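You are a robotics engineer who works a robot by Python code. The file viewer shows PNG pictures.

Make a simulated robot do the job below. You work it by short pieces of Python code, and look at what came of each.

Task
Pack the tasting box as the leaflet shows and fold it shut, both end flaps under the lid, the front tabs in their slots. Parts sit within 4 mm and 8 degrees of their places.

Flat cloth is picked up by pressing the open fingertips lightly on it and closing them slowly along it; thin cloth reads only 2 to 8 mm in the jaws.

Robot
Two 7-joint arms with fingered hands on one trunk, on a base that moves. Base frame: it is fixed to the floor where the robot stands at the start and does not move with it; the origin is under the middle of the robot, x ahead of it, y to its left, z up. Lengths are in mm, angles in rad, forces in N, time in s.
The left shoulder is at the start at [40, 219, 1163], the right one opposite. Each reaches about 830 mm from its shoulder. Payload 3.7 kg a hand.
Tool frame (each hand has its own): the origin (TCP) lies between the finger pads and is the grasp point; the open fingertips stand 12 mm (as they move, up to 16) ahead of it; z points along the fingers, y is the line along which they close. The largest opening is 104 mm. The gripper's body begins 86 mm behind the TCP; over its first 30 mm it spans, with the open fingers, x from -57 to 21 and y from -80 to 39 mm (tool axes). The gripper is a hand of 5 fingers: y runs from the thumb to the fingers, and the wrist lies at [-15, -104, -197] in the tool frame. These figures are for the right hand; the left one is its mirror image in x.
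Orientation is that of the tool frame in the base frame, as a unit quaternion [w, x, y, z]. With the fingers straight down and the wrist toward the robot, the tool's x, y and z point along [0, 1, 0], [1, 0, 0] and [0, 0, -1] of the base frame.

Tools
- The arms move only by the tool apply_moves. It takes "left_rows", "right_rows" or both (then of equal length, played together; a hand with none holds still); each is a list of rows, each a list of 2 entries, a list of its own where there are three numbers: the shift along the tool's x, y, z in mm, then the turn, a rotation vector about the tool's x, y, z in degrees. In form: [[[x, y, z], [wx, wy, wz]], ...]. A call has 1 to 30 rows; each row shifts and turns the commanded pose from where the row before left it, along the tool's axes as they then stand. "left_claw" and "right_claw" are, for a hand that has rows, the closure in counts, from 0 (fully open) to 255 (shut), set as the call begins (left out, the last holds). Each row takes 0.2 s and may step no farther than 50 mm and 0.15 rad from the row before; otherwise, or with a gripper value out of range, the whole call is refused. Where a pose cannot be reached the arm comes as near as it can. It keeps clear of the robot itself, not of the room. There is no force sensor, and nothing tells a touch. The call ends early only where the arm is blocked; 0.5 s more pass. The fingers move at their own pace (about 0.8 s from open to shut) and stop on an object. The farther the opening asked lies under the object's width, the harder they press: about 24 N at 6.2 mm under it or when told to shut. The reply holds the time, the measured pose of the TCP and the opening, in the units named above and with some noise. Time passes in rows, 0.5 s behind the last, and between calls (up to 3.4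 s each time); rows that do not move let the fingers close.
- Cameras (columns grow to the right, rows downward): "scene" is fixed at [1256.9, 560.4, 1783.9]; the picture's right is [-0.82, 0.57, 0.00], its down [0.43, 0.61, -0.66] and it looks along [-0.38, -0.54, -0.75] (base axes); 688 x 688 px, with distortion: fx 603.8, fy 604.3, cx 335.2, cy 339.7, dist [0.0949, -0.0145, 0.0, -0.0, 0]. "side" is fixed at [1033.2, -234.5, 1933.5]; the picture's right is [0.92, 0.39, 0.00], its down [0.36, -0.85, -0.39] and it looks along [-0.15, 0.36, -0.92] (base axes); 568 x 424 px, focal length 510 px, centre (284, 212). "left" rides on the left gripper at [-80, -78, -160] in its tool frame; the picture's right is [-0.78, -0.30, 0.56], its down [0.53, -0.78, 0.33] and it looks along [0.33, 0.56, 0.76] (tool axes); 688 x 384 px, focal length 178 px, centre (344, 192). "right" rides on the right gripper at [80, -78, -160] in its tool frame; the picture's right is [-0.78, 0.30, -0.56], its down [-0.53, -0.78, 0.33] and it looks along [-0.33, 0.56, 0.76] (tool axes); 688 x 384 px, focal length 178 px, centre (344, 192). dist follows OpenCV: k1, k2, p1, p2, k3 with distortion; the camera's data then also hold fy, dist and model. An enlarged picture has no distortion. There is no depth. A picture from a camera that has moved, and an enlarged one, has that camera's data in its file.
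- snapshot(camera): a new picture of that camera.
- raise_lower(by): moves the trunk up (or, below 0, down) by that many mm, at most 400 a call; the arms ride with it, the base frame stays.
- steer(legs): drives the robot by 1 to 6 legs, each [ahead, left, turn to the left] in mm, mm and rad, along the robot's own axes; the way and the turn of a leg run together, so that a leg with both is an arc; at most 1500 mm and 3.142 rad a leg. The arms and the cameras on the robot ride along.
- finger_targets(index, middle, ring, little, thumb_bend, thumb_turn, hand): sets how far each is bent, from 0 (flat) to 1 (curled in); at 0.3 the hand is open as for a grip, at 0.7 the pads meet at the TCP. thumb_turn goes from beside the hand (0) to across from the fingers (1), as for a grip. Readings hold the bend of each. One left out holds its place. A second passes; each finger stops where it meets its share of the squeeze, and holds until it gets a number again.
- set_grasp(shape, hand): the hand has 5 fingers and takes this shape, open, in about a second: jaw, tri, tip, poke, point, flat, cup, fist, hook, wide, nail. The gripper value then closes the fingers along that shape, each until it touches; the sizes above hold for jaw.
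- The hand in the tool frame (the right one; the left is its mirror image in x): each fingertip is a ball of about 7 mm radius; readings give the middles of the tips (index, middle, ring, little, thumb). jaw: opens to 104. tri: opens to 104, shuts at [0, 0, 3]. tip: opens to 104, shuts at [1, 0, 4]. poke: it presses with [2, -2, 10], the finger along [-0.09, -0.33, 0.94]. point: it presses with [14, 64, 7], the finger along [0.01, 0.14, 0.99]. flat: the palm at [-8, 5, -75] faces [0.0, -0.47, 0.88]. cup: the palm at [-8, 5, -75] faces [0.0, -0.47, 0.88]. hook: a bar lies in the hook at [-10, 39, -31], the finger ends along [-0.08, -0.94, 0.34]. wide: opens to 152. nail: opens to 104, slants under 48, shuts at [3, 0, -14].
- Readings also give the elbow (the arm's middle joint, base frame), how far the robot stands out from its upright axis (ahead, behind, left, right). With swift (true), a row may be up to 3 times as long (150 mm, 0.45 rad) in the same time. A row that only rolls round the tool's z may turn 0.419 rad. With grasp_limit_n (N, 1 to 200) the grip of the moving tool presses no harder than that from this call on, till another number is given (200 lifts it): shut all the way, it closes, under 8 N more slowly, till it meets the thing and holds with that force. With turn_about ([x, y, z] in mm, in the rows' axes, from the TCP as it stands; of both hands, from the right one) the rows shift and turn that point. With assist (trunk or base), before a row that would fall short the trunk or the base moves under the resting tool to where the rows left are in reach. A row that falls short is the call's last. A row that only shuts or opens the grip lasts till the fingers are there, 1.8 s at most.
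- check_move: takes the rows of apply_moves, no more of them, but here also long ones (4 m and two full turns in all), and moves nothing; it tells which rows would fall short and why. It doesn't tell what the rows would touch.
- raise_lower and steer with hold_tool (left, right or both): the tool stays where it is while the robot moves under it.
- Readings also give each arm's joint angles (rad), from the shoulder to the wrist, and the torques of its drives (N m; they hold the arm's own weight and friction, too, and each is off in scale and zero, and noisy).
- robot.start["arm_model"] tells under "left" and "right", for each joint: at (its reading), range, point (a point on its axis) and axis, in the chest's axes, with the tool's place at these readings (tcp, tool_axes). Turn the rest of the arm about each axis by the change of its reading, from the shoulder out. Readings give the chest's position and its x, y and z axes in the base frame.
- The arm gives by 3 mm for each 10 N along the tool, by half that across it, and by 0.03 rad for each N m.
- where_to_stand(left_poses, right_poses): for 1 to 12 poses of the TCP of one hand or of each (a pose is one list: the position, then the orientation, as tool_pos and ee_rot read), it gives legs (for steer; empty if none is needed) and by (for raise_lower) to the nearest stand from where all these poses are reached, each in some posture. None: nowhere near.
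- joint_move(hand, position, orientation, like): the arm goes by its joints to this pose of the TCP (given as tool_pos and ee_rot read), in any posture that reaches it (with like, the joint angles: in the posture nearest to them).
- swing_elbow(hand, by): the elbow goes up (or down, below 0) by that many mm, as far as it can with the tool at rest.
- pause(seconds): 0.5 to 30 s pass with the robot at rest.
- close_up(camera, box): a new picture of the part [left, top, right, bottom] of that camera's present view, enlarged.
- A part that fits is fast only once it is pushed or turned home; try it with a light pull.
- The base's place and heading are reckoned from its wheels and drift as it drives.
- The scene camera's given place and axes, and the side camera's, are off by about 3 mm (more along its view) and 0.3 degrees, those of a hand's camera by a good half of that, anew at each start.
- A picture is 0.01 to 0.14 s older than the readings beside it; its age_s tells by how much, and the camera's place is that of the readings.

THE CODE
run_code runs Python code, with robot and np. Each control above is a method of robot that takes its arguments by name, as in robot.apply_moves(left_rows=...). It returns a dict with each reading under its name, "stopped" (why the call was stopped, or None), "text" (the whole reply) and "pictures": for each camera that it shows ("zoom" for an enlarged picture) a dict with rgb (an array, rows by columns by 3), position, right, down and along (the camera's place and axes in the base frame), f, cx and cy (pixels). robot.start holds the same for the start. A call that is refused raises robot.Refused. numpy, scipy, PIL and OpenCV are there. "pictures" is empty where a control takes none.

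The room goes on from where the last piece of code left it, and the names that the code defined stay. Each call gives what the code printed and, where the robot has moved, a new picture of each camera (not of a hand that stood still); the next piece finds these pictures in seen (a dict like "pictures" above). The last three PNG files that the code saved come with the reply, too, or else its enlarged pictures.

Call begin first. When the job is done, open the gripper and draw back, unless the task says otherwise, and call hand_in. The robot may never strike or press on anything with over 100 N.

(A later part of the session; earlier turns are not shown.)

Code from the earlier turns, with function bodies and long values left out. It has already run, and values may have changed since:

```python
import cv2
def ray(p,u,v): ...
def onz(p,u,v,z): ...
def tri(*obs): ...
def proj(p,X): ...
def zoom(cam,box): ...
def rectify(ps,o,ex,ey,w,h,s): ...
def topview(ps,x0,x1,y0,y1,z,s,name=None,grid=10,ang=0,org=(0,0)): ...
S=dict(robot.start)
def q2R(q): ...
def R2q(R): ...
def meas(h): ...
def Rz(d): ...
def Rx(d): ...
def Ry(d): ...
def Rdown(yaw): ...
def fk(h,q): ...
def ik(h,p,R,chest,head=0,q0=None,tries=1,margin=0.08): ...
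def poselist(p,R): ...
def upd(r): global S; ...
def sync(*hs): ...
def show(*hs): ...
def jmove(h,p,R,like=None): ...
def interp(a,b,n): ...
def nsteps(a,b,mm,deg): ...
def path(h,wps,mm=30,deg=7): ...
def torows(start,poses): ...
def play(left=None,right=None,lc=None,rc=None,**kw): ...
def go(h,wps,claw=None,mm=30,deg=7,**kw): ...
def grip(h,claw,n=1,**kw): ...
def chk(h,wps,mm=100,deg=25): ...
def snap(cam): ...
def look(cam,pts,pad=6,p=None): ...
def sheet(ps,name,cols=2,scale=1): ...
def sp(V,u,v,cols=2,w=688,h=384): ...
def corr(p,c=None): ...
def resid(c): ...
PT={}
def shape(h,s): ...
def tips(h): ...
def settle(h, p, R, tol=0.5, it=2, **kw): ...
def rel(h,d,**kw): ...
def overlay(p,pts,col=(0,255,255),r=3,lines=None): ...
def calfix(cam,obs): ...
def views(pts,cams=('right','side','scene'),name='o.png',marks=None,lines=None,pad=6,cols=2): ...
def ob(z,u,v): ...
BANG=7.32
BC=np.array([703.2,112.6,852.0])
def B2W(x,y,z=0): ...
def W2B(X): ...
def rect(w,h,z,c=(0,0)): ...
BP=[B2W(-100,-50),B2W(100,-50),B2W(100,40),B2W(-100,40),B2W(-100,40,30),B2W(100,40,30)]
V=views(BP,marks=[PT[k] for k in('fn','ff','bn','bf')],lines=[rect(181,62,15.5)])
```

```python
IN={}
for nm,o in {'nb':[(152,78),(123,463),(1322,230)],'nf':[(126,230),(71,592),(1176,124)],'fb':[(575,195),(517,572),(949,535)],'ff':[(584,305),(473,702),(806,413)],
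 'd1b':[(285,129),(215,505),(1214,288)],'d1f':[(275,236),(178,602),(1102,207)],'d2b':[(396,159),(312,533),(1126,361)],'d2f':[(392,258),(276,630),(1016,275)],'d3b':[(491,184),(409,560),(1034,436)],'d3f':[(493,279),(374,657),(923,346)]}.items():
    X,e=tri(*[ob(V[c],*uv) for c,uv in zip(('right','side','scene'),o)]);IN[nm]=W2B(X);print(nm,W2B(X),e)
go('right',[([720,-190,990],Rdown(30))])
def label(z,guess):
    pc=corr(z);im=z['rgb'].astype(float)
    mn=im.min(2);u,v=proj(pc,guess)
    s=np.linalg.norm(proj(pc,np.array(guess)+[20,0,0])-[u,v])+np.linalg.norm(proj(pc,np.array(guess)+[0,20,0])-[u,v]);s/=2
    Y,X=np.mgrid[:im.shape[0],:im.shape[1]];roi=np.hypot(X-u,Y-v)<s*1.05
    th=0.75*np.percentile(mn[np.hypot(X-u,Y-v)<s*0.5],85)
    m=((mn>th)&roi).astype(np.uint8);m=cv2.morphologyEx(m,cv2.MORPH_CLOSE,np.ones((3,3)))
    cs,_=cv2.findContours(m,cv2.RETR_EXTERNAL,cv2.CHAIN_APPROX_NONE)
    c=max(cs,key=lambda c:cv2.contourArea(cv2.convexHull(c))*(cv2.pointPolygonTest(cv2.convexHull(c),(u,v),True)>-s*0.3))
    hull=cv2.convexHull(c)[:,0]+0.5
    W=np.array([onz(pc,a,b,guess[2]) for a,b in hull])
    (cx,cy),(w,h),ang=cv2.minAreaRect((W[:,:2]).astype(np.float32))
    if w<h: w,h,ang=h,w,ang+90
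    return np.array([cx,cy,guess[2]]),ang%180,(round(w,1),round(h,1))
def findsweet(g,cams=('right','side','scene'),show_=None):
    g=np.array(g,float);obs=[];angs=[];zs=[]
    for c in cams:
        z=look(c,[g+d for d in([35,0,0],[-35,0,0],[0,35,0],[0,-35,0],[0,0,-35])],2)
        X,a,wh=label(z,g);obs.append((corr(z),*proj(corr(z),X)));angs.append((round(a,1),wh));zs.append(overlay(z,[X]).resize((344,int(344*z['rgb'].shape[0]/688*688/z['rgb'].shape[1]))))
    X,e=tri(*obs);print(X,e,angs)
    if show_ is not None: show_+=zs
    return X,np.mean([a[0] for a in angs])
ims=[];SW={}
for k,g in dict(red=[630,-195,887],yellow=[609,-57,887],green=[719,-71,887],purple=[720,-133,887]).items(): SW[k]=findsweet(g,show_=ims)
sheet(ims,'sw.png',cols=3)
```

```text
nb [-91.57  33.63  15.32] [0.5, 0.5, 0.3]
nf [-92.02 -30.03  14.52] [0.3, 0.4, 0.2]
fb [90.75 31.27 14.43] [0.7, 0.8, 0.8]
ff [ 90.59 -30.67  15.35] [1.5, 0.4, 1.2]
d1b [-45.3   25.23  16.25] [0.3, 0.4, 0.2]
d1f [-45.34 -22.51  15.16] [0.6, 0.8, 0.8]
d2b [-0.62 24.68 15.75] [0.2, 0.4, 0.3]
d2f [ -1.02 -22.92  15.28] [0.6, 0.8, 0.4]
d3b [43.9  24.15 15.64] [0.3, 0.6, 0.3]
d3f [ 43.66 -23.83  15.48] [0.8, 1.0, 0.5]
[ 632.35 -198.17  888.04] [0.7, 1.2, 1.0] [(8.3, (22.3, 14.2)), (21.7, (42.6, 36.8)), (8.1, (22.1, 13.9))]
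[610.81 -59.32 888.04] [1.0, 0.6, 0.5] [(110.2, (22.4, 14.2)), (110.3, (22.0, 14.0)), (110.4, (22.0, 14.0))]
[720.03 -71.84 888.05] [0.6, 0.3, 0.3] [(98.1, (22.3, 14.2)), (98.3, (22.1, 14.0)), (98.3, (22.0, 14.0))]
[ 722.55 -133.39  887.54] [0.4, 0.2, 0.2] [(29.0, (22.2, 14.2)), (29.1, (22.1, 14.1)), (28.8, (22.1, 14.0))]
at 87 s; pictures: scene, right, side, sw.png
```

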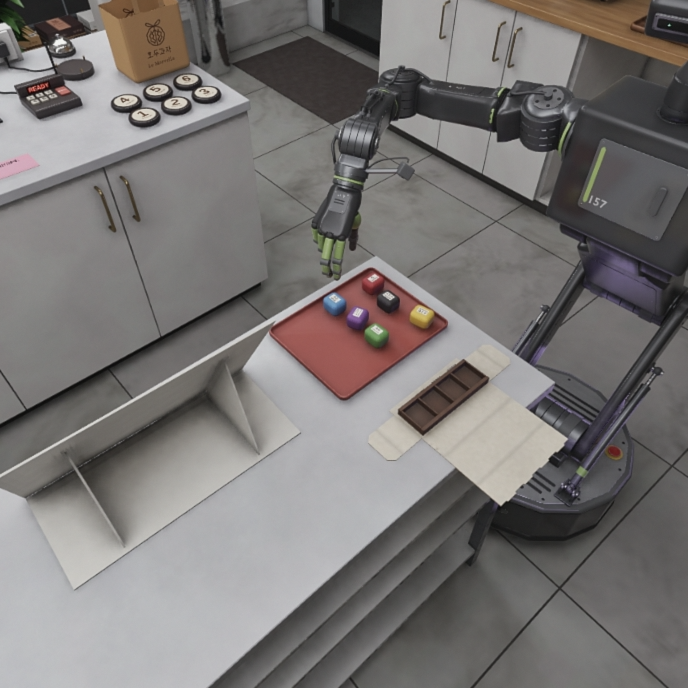

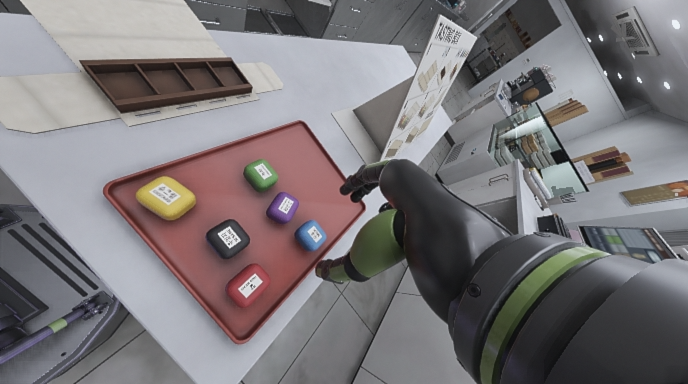

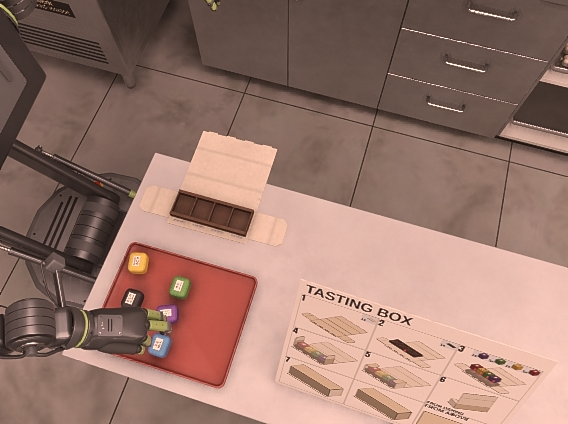

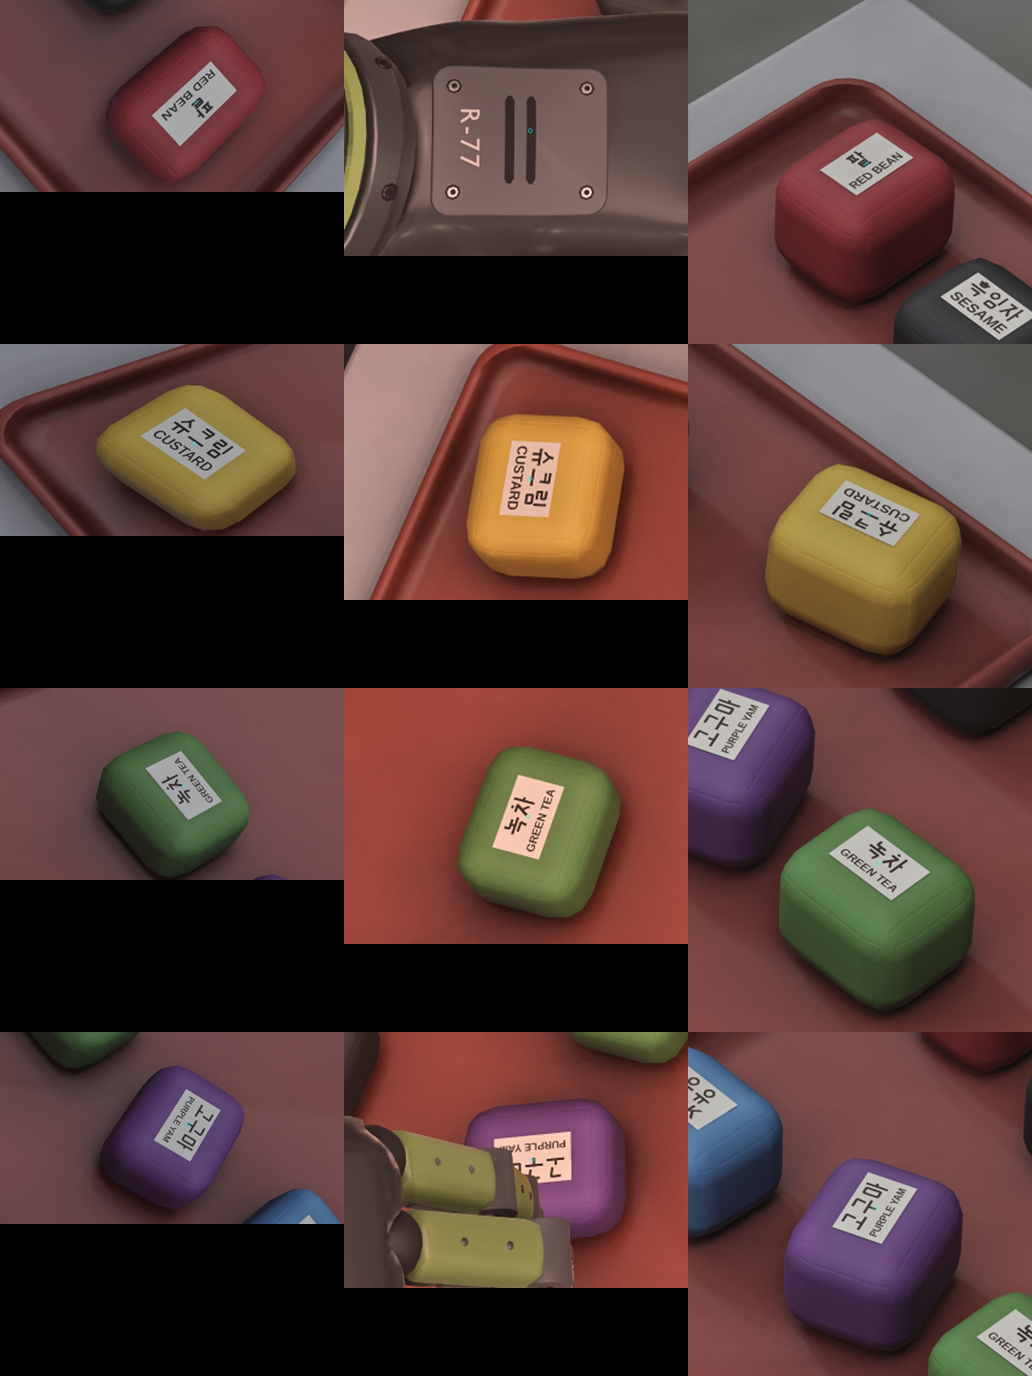

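```python
SW['red']=(SW['red'][0],8.2)
def pick(k,via=None):
    X,a=SW[k]
    go('right',[([X[0],X[1],935],Rdown(a)),([X[0],X[1],900],None,15)],claw=114)
    go('right',[([X[0],X[1],875.5],None,8)]);show('right')
pick('purple')
X,a=SW['purple']
def around(X,r=45,dz=(-35,20)): return [X+d for d in([r,0,0],[-r,0,0],[0,r,0],[0,-r,0],[0,0,dz[0]],[0,0,dz[1]])]
V=views(around(X),cams=('right','scene'),marks=tips('right')[[0,1,4]])
```

```text
right [ 721.8 -132.6  875.8] err [-0.7  0.8  0.3] [-0.   0.2  0. ] w 57.6 q [1.059, 1.206, -1.241, 1.906, 1.084, -0.888, 0.457] el [431.4, -402.0, 1103.4]
at 90 s; pictures: scene, right, side, o.png
```

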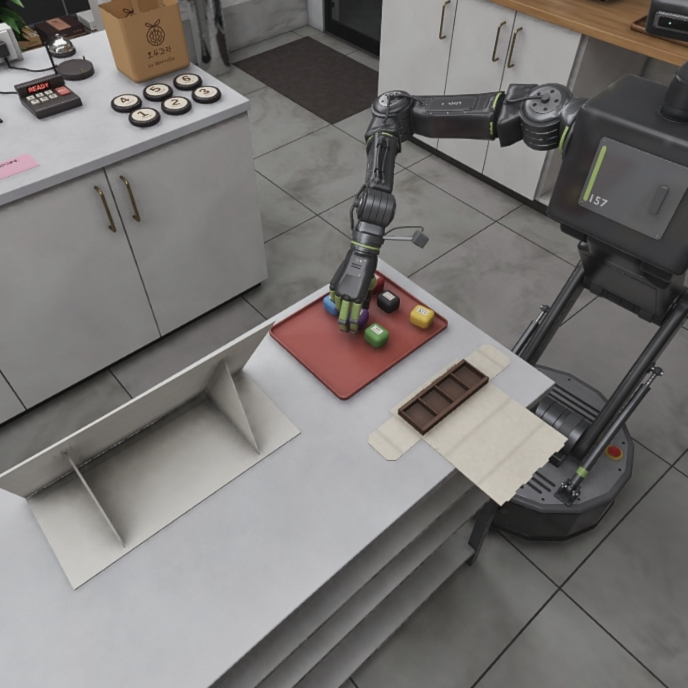

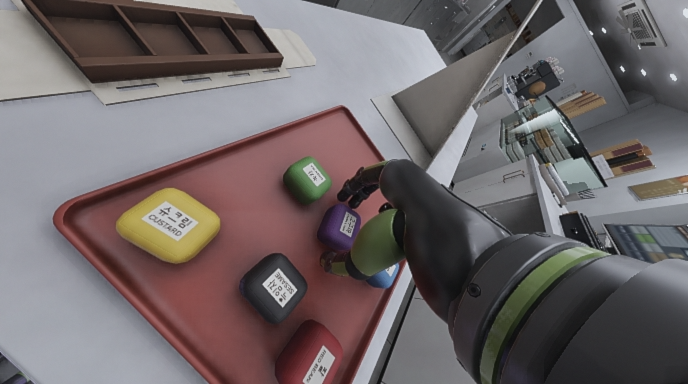

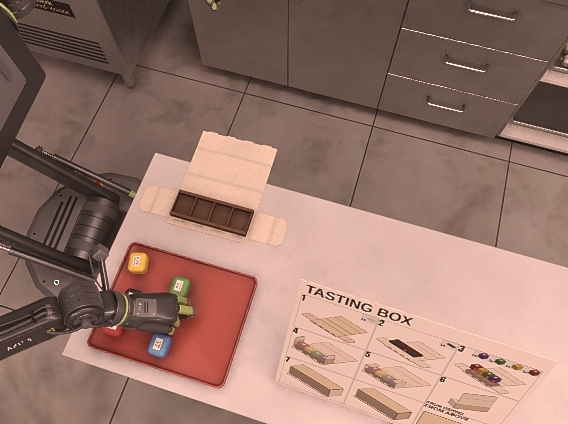

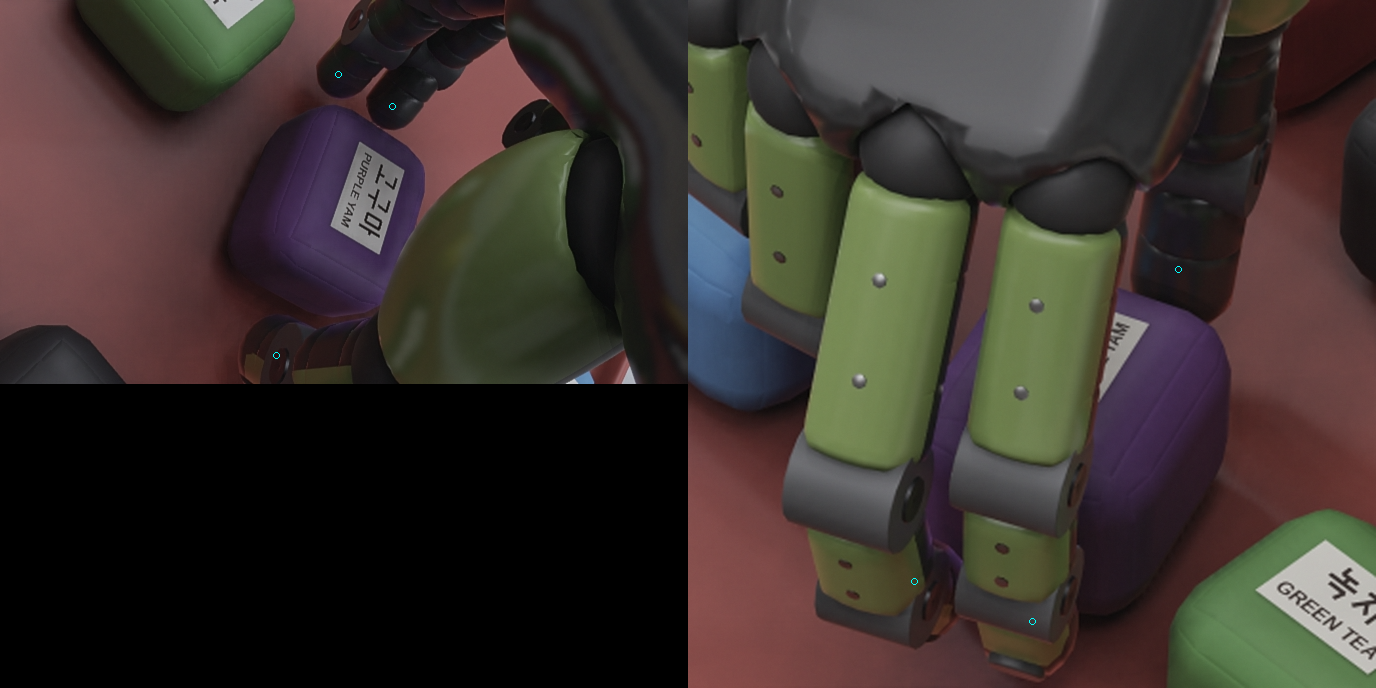

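```python
CELL={k:np.array([-0.8+x,1.0-x*0.0095]) for k,x in dict(red=-66.9,yellow=-22.3,green=22.3,purple=66.9).items()}
CANG=BANG+90-0.5
def liftcarry(k):
    grip('right',255,4,grasp_limit_n=6);print(S['right_gripper_width'],S['right_fingertips'])
    rel('right',[0,0,16],mm=6);rel('right',[0,0,34],mm=12);print(S['right_gripper_width'],S['right_fingertips'])
    T=B2W(*CELL[k])
    go('right',[([T[0],T[1],925],Rdown(CANG)),([T[0],T[1],897],None,10)],mm=20,deg=6);show('right')
    return T
T=liftcarry('purple')
V=views(around(T+[0,0,35],50,(-35,30)),marks=tips('right')[[0,1,4]],lines=[rect(41.5,47.5,15.5,CELL['purple'])])
```

```text
39.8 [[8.1, 26.5, 3.6], [-8.0, 25.9, 3.8], [-25.4, -5.6, -63.2], [-35.2, -7.0, -69.1], [0.1, -29.2, 3.2]]
39.8 [[8.1, 26.5, 3.6], [-8.0, 25.9, 3.8], [-25.4, -5.5, -64.7], [-36.9, -6.0, -69.6], [0.1, -29.2, 3.2]]
right [767.6 121.9 897.5] err [-1.1  0.5  0.5] [ 0.   0.  -0.2] w 39.0 q [1.285, 0.326, -1.18, 0.986, 1.707, -1.274, -0.981] el [568.7, -169.9, 1078.9]
at 98 s; pictures: scene, right, side, o.png
```

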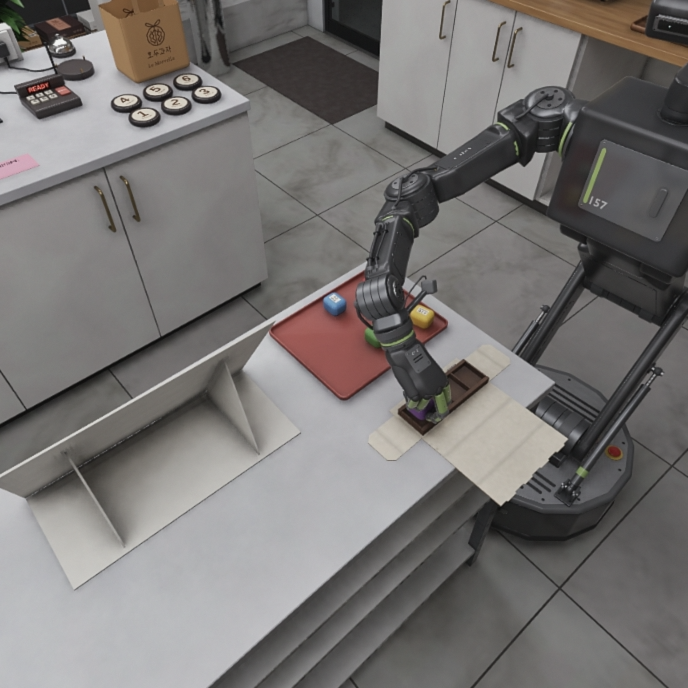

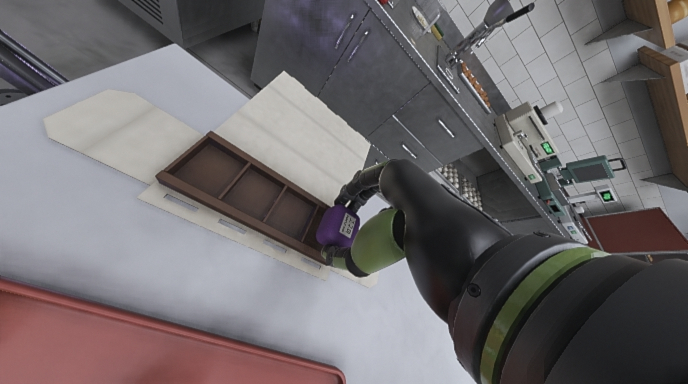

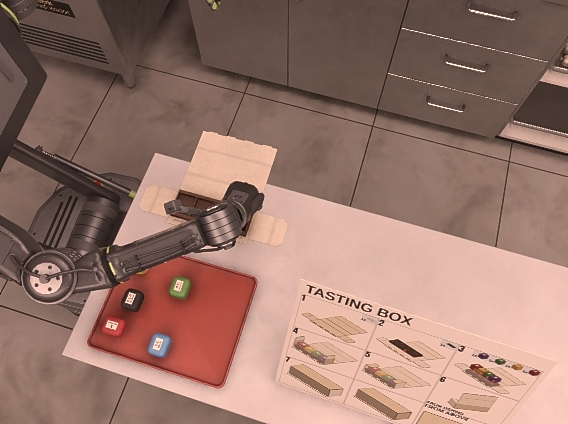

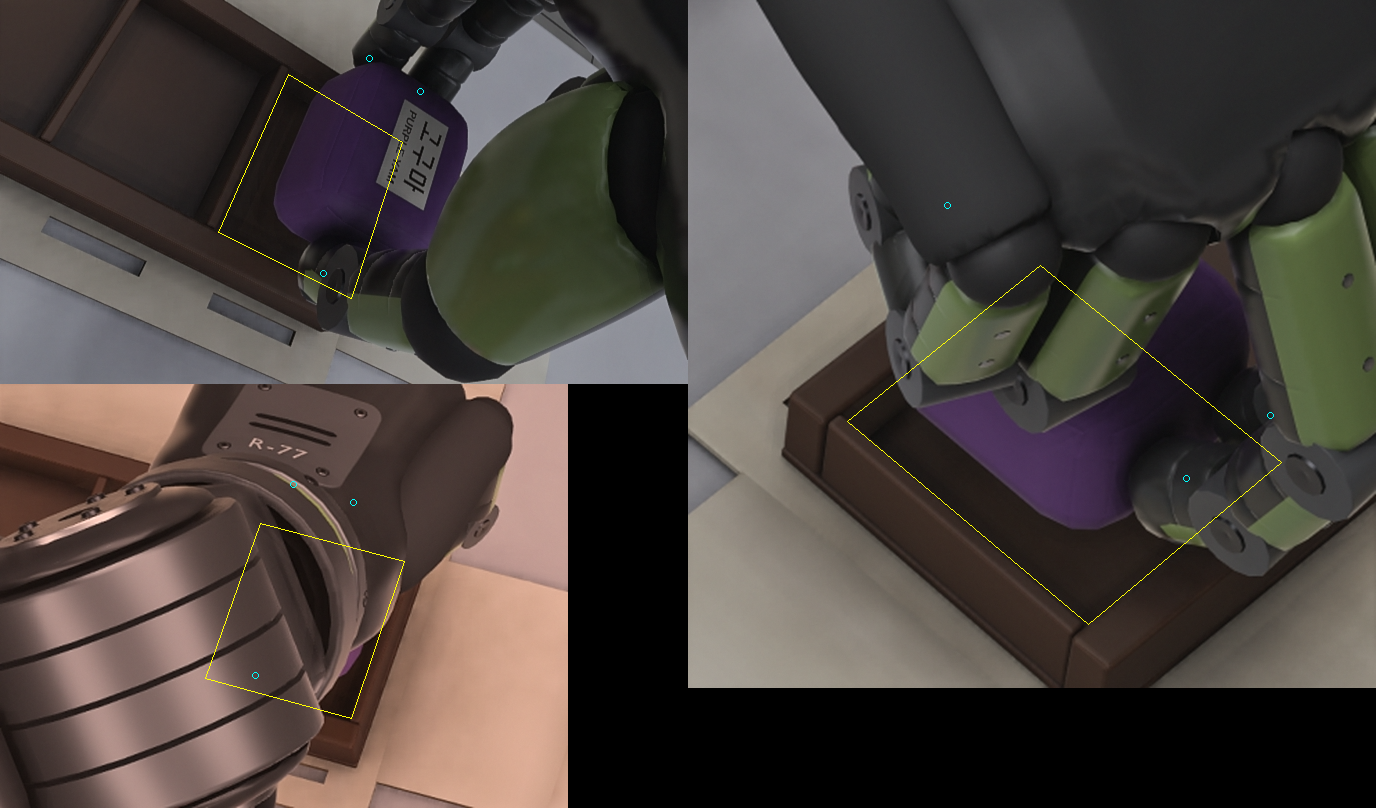

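```python
def inhand(k):
    p,R=meas('right');g=p+np.array([0,0,11.])
    z=look('right',around(g,20,(-5,5)),2)
    res=[]
    for dz in (-4,0,4):
        X,a,wh=label(z,g+[0,0,dz]);res.append((g[2]+dz,np.sqrt(wh[0]*wh[1])))
    zz=np.polyval(np.polyfit([r[1] for r in res],[r[0] for r in res],1),np.sqrt(22.15*14.1))
    for q in (zz,p[2]+12):
        X,a,wh=label(z,np.array([g[0],g[1],q]))
        print('label z-tcp %.1f'%(q-p[2]),'off from tcp (box axes)',(Rz(BANG).T@(X-p))[:2],'off from cell',W2B(X)[:2]-CELL[k],'ang',round(a-CANG,1),wh)
    return z
z=inhand('purple')
```

```text
label z-tcp 11.8 off from tcp (box axes) [3.6  0.97] off from cell [2.56 1.62] ang -0.2 (22.3, 14.0)
label z-tcp 12.0 off from tcp (box axes) [3.49 0.87] off from cell [2.45 1.53] ang -0.2 (22.3, 14.0)
at 98 s; pictures: 225_zoom.png
```

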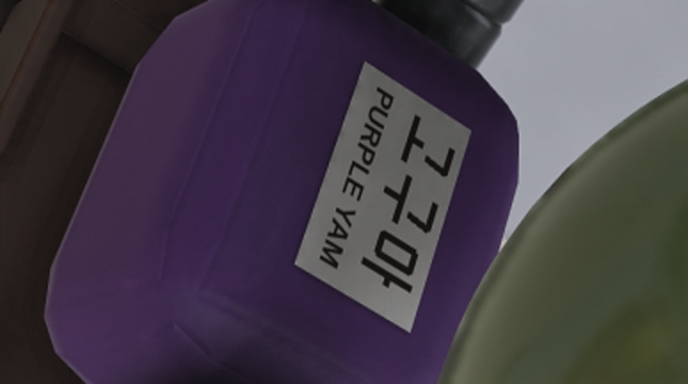

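```python
def bright(z,g=0.55):
    q=dict(z);q['rgb']=(255*(z['rgb']/255.)**g).astype(np.uint8);return q
def cellview(k,name='o.png'):
    T=B2W(*CELL[k])
    z=look('right',[B2W(CELL[k][0]-70,-40,0),B2W(CELL[k][0]-70,35,16),B2W(CELL[k][0]+25,-40,0),B2W(CELL[k][0]+25,30,50)],2)
    q=bright(z);q['rgb']=cv2.resize(q['rgb'],None,fx=2,fy=2,interpolation=cv2.INTER_CUBIC)
    for a in('f','cx','cy'): q[a]=q[a]*2
    overlay(q,[],lines=[rect(41.5,47.5,15.5,CELL[c]) for c in CELL]).save(name);return q
q=cellview('purple')
```

```text
at 98 s; pictures: o.png
```

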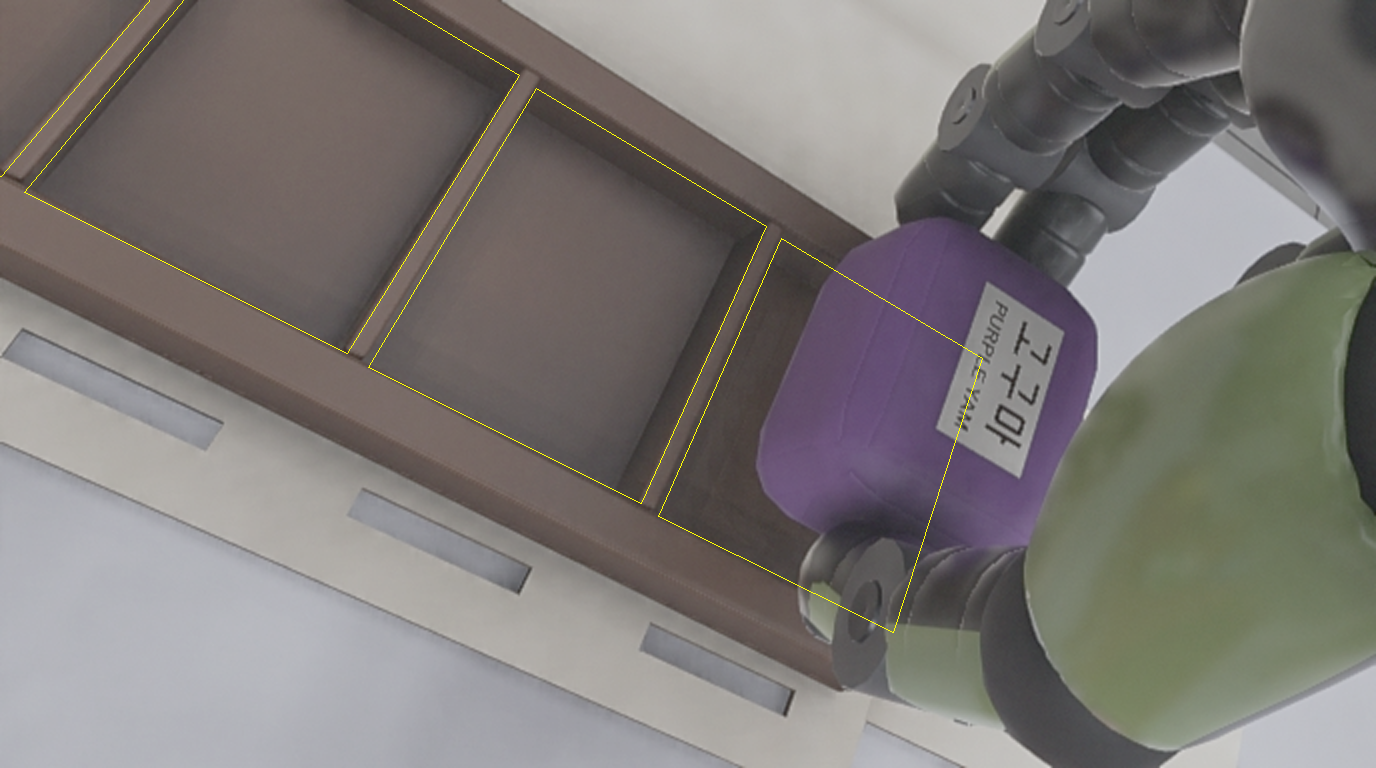

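```python
rel('right',Rz(BANG)@[-2.3,-1.0,-4],mm=5)
rel('right',[0,0,-15.5],mm=4);show('right')
z=inhand('purple');q=cellview('purple')
V=views(around(T+[0,0,20],50,(-35,30)),cams=('scene',),name='o2.png',lines=[rect(41.5,47.5,15.5,CELL['purple'])])
```

```text
right [767.7 119.8 879.6] err [ 1.1 -0.3  2.1] [ 0.  -0.1 -0.2] w 38.2 q [1.264, 0.332, -1.21, 0.981, 1.721, -1.237, -1.005] el [566.0, -170.6, 1073.4]
label z-tcp 10.3 off from tcp (box axes) [3.1  1.63] off from cell [1.9  0.19] ang 0.9 (22.3, 14.0)
label z-tcp 12.0 off from tcp (box axes) [2.19 0.81] off from cell [ 0.98 -0.63] ang 0.9 (22.1, 13.8)
at 100 s; pictures: scene, right, side, o.png, o2.png
```

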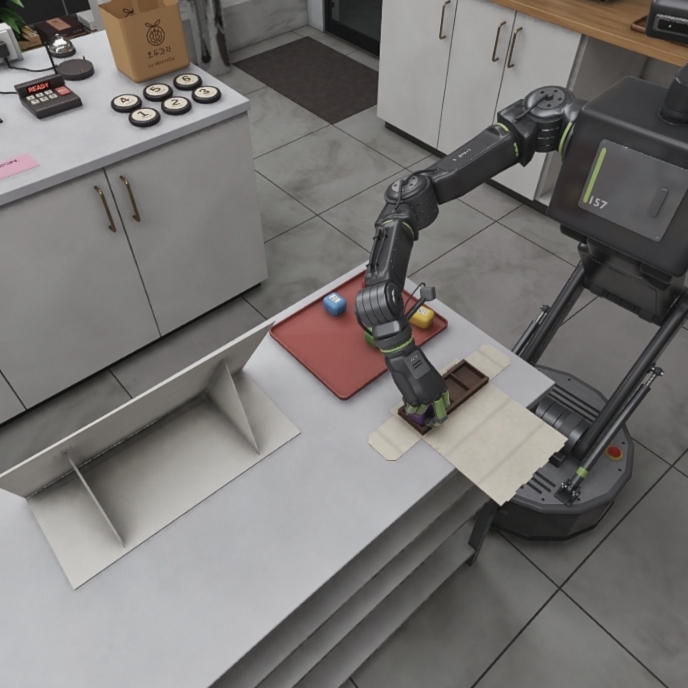

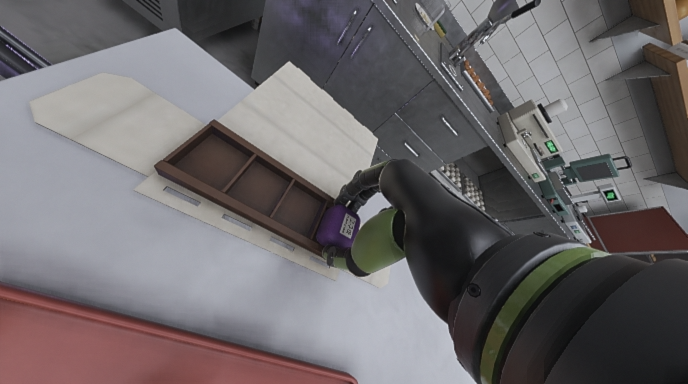

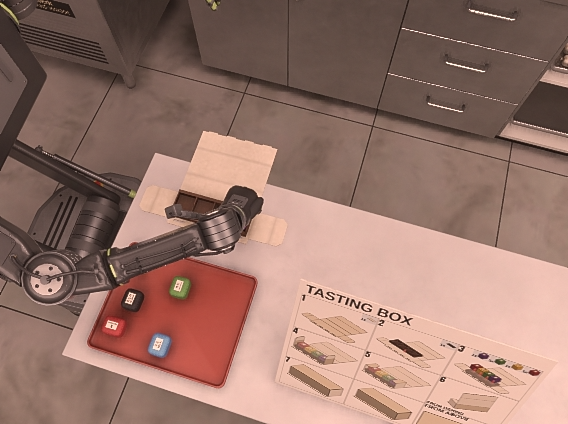

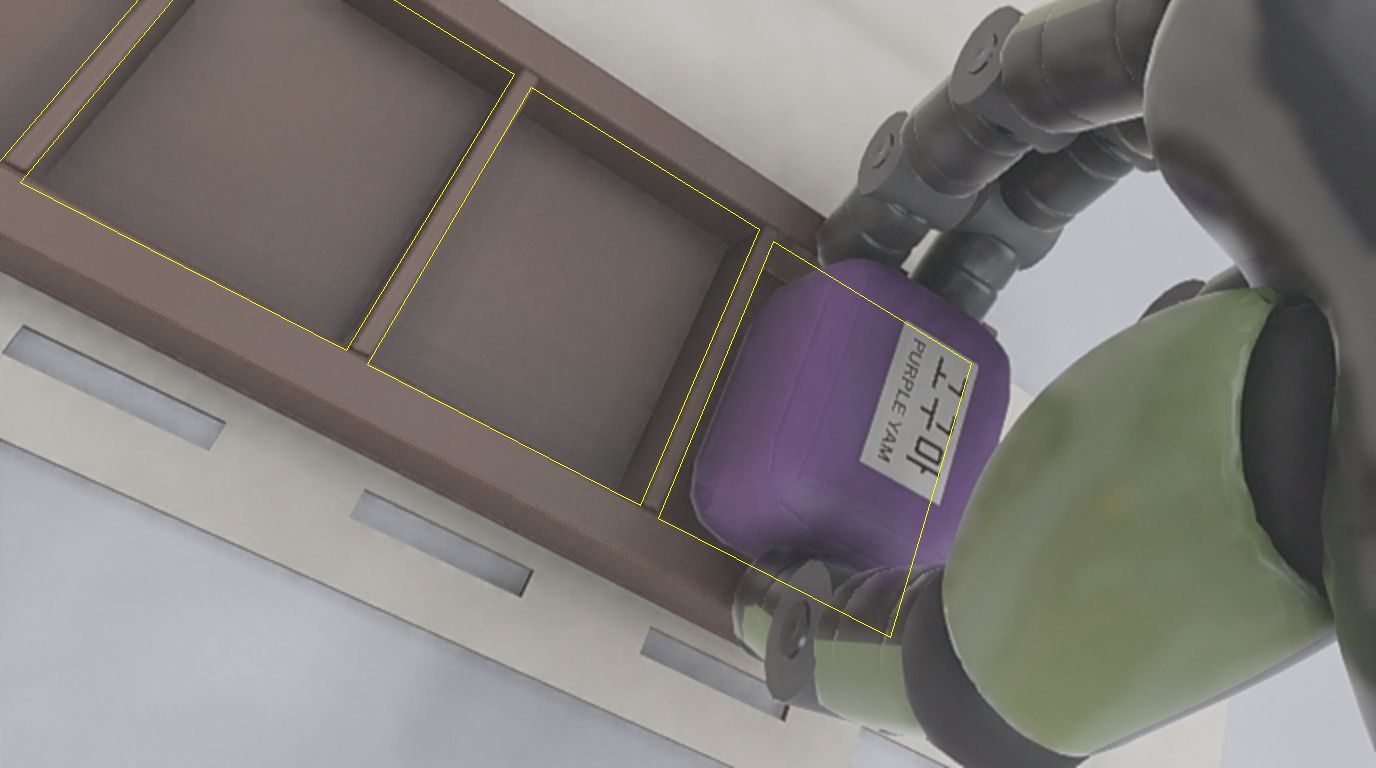

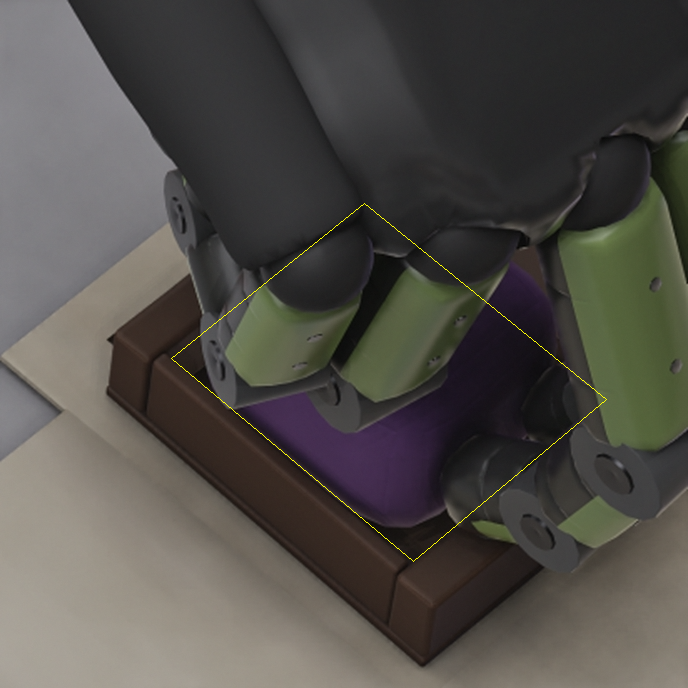

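```python
def release():
    rel('right',[0,0,1]);grip('right',130,3);print(S['right_gripper_width'])
    rel('right',[0,0,24],mm=8);rel('right',[0,0,35],mm=20)
release()
pick('green')
X,a=SW['green']
z=inhand('green')
BP2=BP+[B2W(0,0,45)]
V=views(BP2,cams=('right','scene'),marks=[PT[k] for k in('fn','ff','bn','bf')],lines=[rect(41.5,47.5,15.5,CELL[c]) for c in CELL])
print(W2B(findsweet(B2W(*CELL['purple'],37),cams=('right','scene'))[0]),CELL['purple'])
```

```text
51.5
right [720.1 -69.5 874.3] err [ 0.1  2.3 -1.2] [ 0.3  0.1 -0.2] w 55.9 q [1.091, 0.864, -1.096, 1.396, 1.84, -1.318, -1.148] el [501.1, -329.8, 1069.6]
label z-tcp 8.8 off from tcp (box axes) [2.36 0.27] off from cell [ -25.57 -183.28] ang 1.5 (22.7, 14.4)
label z-tcp 12.0 off from tcp (box axes) [ 0.67 -1.41] off from cell [ -27.27 -184.96] ang 1.5 (22.2, 14.1)
[772.34 122.18 894.7 ] [0.8, 0.8] [(57.0, (37.1, 32.9)), (96.7, (22.0, 14.0))]
[69.79  0.69 42.7 ] [66.1   0.36]
at 108 s; pictures: scene, right, side, o.png
```

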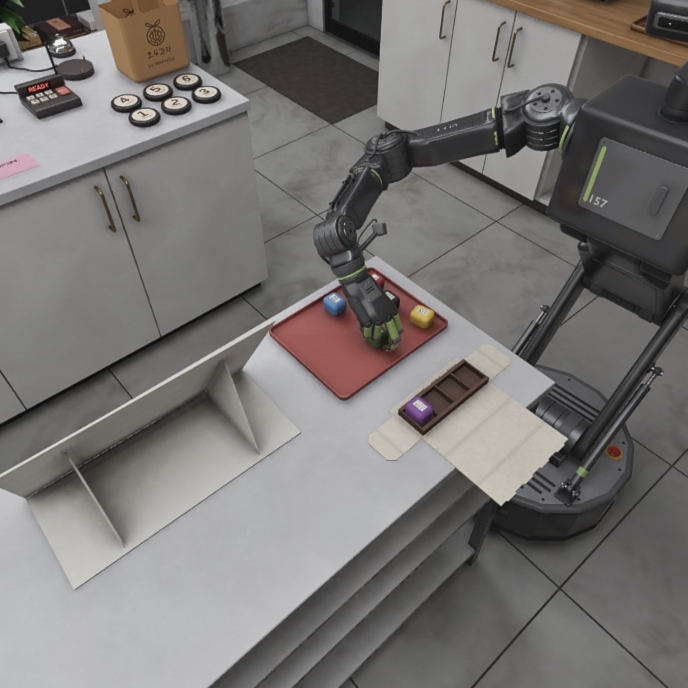

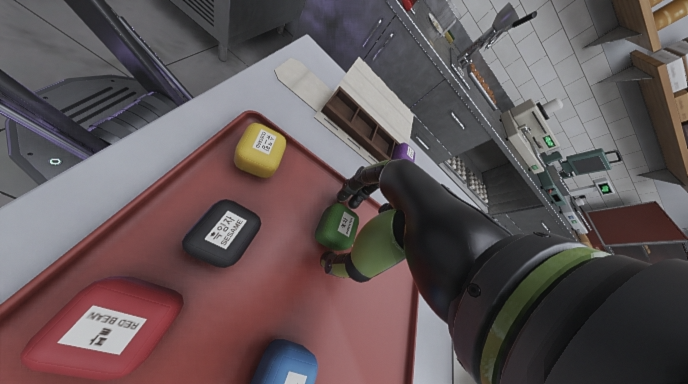

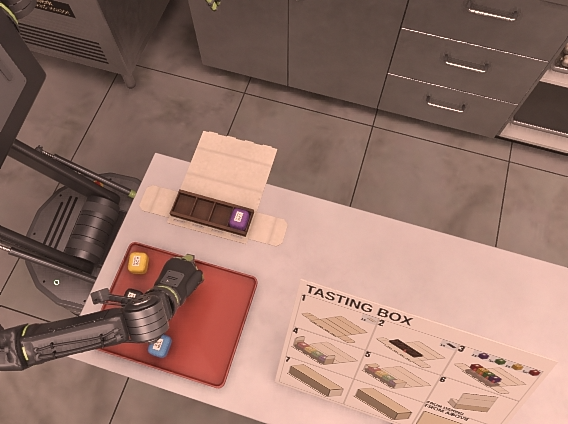

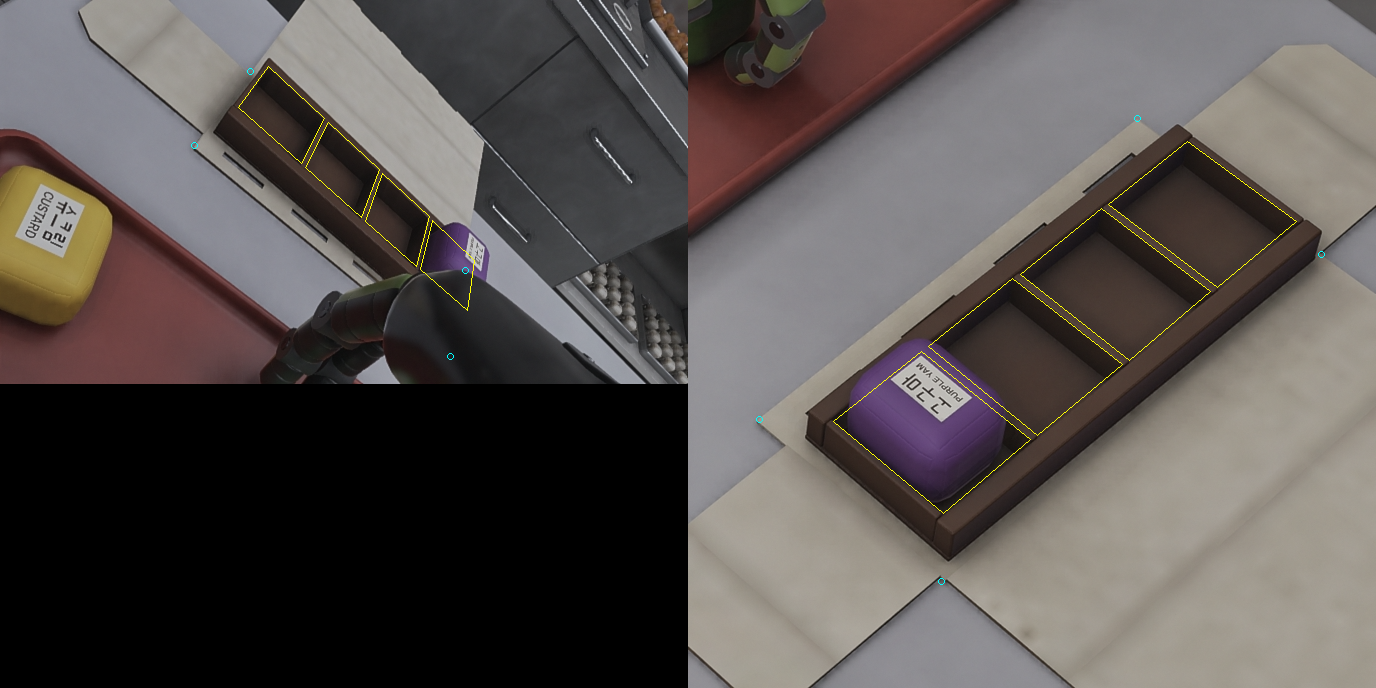

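```python
print(W2B(findsweet(B2W(*CELL['purple'],37),cams=('side','scene'))[0]),CELL['purple'])
T=liftcarry('green')
z=inhand('green');q=cellview('green')
```

```text
[769.64 119.03 888.75] [0.2, 0.2] [(96.6, (22.1, 14.1)), (96.8, (22.0, 14.0))]
[66.72 -2.09 36.75] [66.1   0.36]
39.3 [[8.8, 25.5, 3.9], [-7.7, 27.1, 4.4], [-25.1, -6.6, -63.8], [-36.2, -7.6, -68.4], [-0.1, -28.0, 3.2]]
39.3 [[8.8, 25.5, 3.9], [-7.7, 27.1, 4.4], [-25.5, -3.8, -66.6], [-37.0, -6.2, -71.6], [-0.1, -28.0, 3.2]]
right [725.4 117.3 896.6] err [ 1.   1.2 -0.4] [ 0.1 -0.3 -0.2] w 39.3 q [1.229, 0.452, -1.196, 1.288, 1.663, -1.216, -0.813] el [557.0, -210.8, 1070.2]
label z-tcp 11.4 off from tcp (box axes) [ 0.71 -0.79] off from cell [1.83 0.26] ang 0.7 (21.9, 14.2)
label z-tcp 12.0 off from tcp (box axes) [ 0.37 -1.1 ] off from cell [ 1.49 -0.06] ang 0.7 (21.8, 14.2)
at 115 s; pictures: scene, right, side, o.png
```

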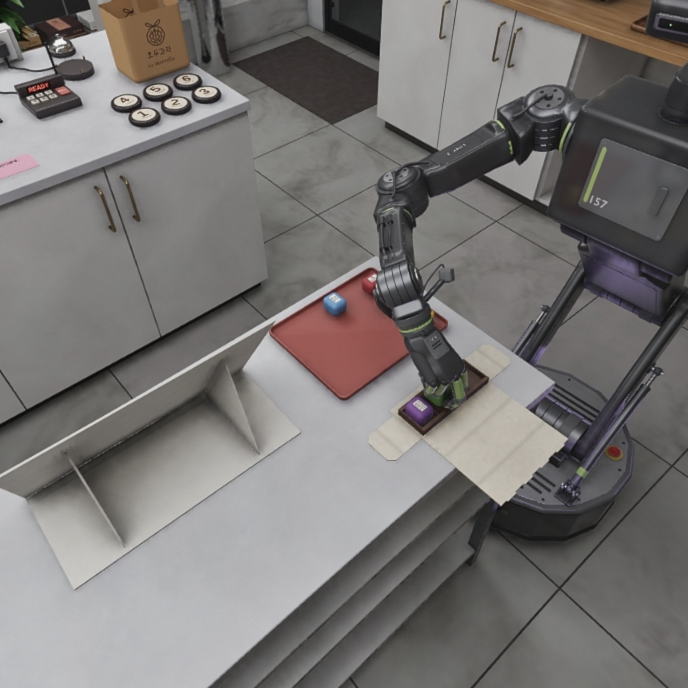

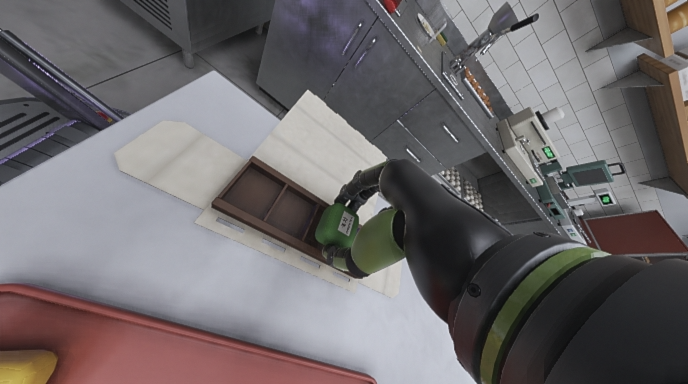

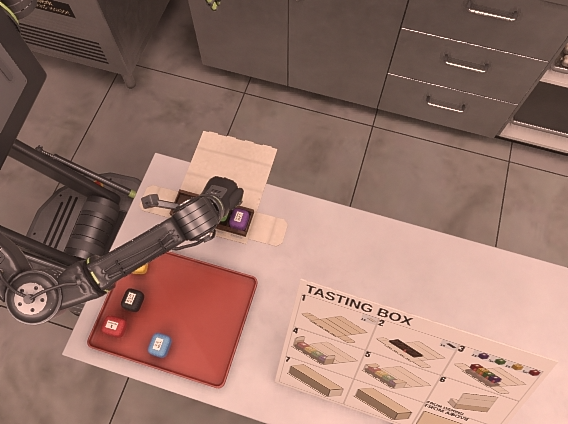

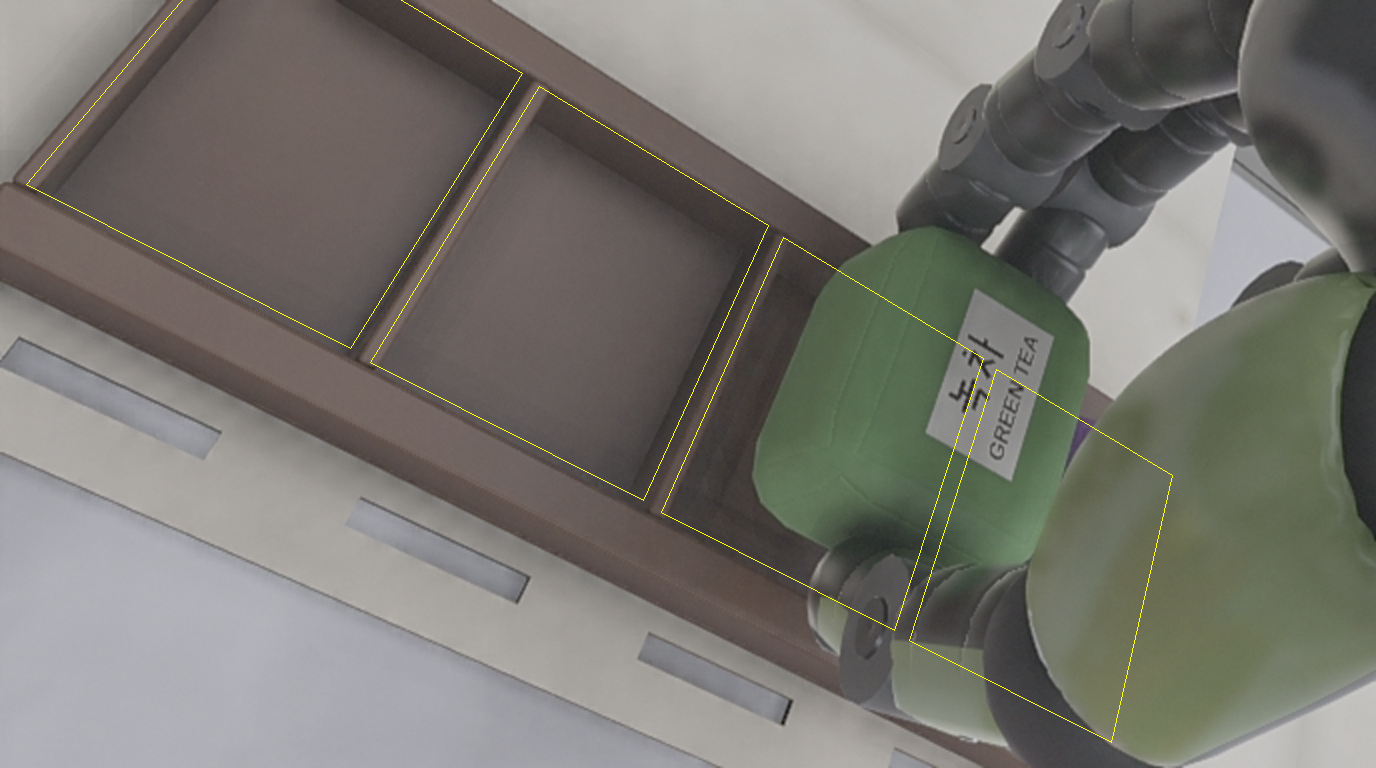

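```python
rel('right',Rz(BANG)@[-1.8,0.6,-4],mm=5)
rel('right',[0,0,-14.5],mm=4);show('right')
z=inhand('green')
release()
pick('yellow');z=inhand('yellow')
for k in('purple','green'): print(k,W2B(findsweet(B2W(*CELL[k],37),cams=('side','scene'))[0]),CELL[k])
T=liftcarry('yellow')
z=inhand('yellow');q=cellview('yellow')
```

```text
right [723.1 118.3 880. ] err [0.5 1.8 1.5] [ 0.1 -0.3 -0.2] w 38.6 q [1.199, 0.449, -1.201, 1.285, 1.648, -1.192, -0.827] el [554.4, -209.3, 1060.9]
label z-tcp 12.5 off from tcp (box axes) [ 7.48 -0.57] off from cell [6.45 1.76] ang 0.3 (24.8, 9.4)
label z-tcp 12.0 off from tcp (box axes) [ 7.76 -0.33] off from cell [6.72 2.  ] ang 0.3 (24.9, 9.5)
51.1
right [610.8 -59.5 876.1] err [-0.  -0.2  0.6] [-0.1 -0.1 -0.2] w 56.0 q [1.018, 1.035, -1.134, 1.829, 1.859, -1.265, -1.1] el [462.9, -371.7, 1073.5]
label z-tcp 11.0 off from tcp (box axes) [1.32 1.64] off from cell [ -89.15 -158.5 ] ang 13.4 (22.1, 14.1)
label z-tcp 12.0 off from tcp (box axes) [0.91 1.03] off from cell [ -89.57 -159.11] ang 13.4 (22.0, 14.0)
[768.65 119.09 888.74] [0.2, 0.2] [(96.8, (22.1, 14.1)), (96.8, (22.0, 14.0))]
purple [65.74 -1.9  36.74] [66.1   0.36]
[730.95 117.03 893.52] [0.2, 0.2] [(97.0, (24.1, 14.3)), (97.1, (24.3, 16.6))]
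green [28.09  0.86 41.52] [21.5   0.79]
40.0 [[8.6, 26.9, 4.0], [-8.7, 25.8, 4.0], [-24.9, -6.4, -63.1], [-36.0, -7.5, -68.2], [0.2, -28.8, 3.0]]
40.0 [[8.6, 26.9, 4.0], [-8.7, 25.8, 4.0], [-24.8, -4.4, -65.0], [-37.1, -5.0, -71.4], [0.2, -28.8, 3.0]]
right [679.8 113.  896.6] err [-0.3  2.1 -0.4] [ 0.1 -0.2 -0.1] w 40.0 q [1.206, 0.546, -1.225, 1.524, 1.63, -1.169, -0.667] el [551.0, -240.5, 1063.8]
label z-tcp 11.4 off from tcp (box axes) [ 3.26 -0.48] off from cell [3.21 1.68] ang 0.2 (22.1, 14.1)
label z-tcp 12.0 off from tcp (box axes) [ 2.91 -0.81] off from cell [2.85 1.36] ang 0.2 (22.0, 14.0)
at 132 s; pictures: scene, right, side, o.png
```

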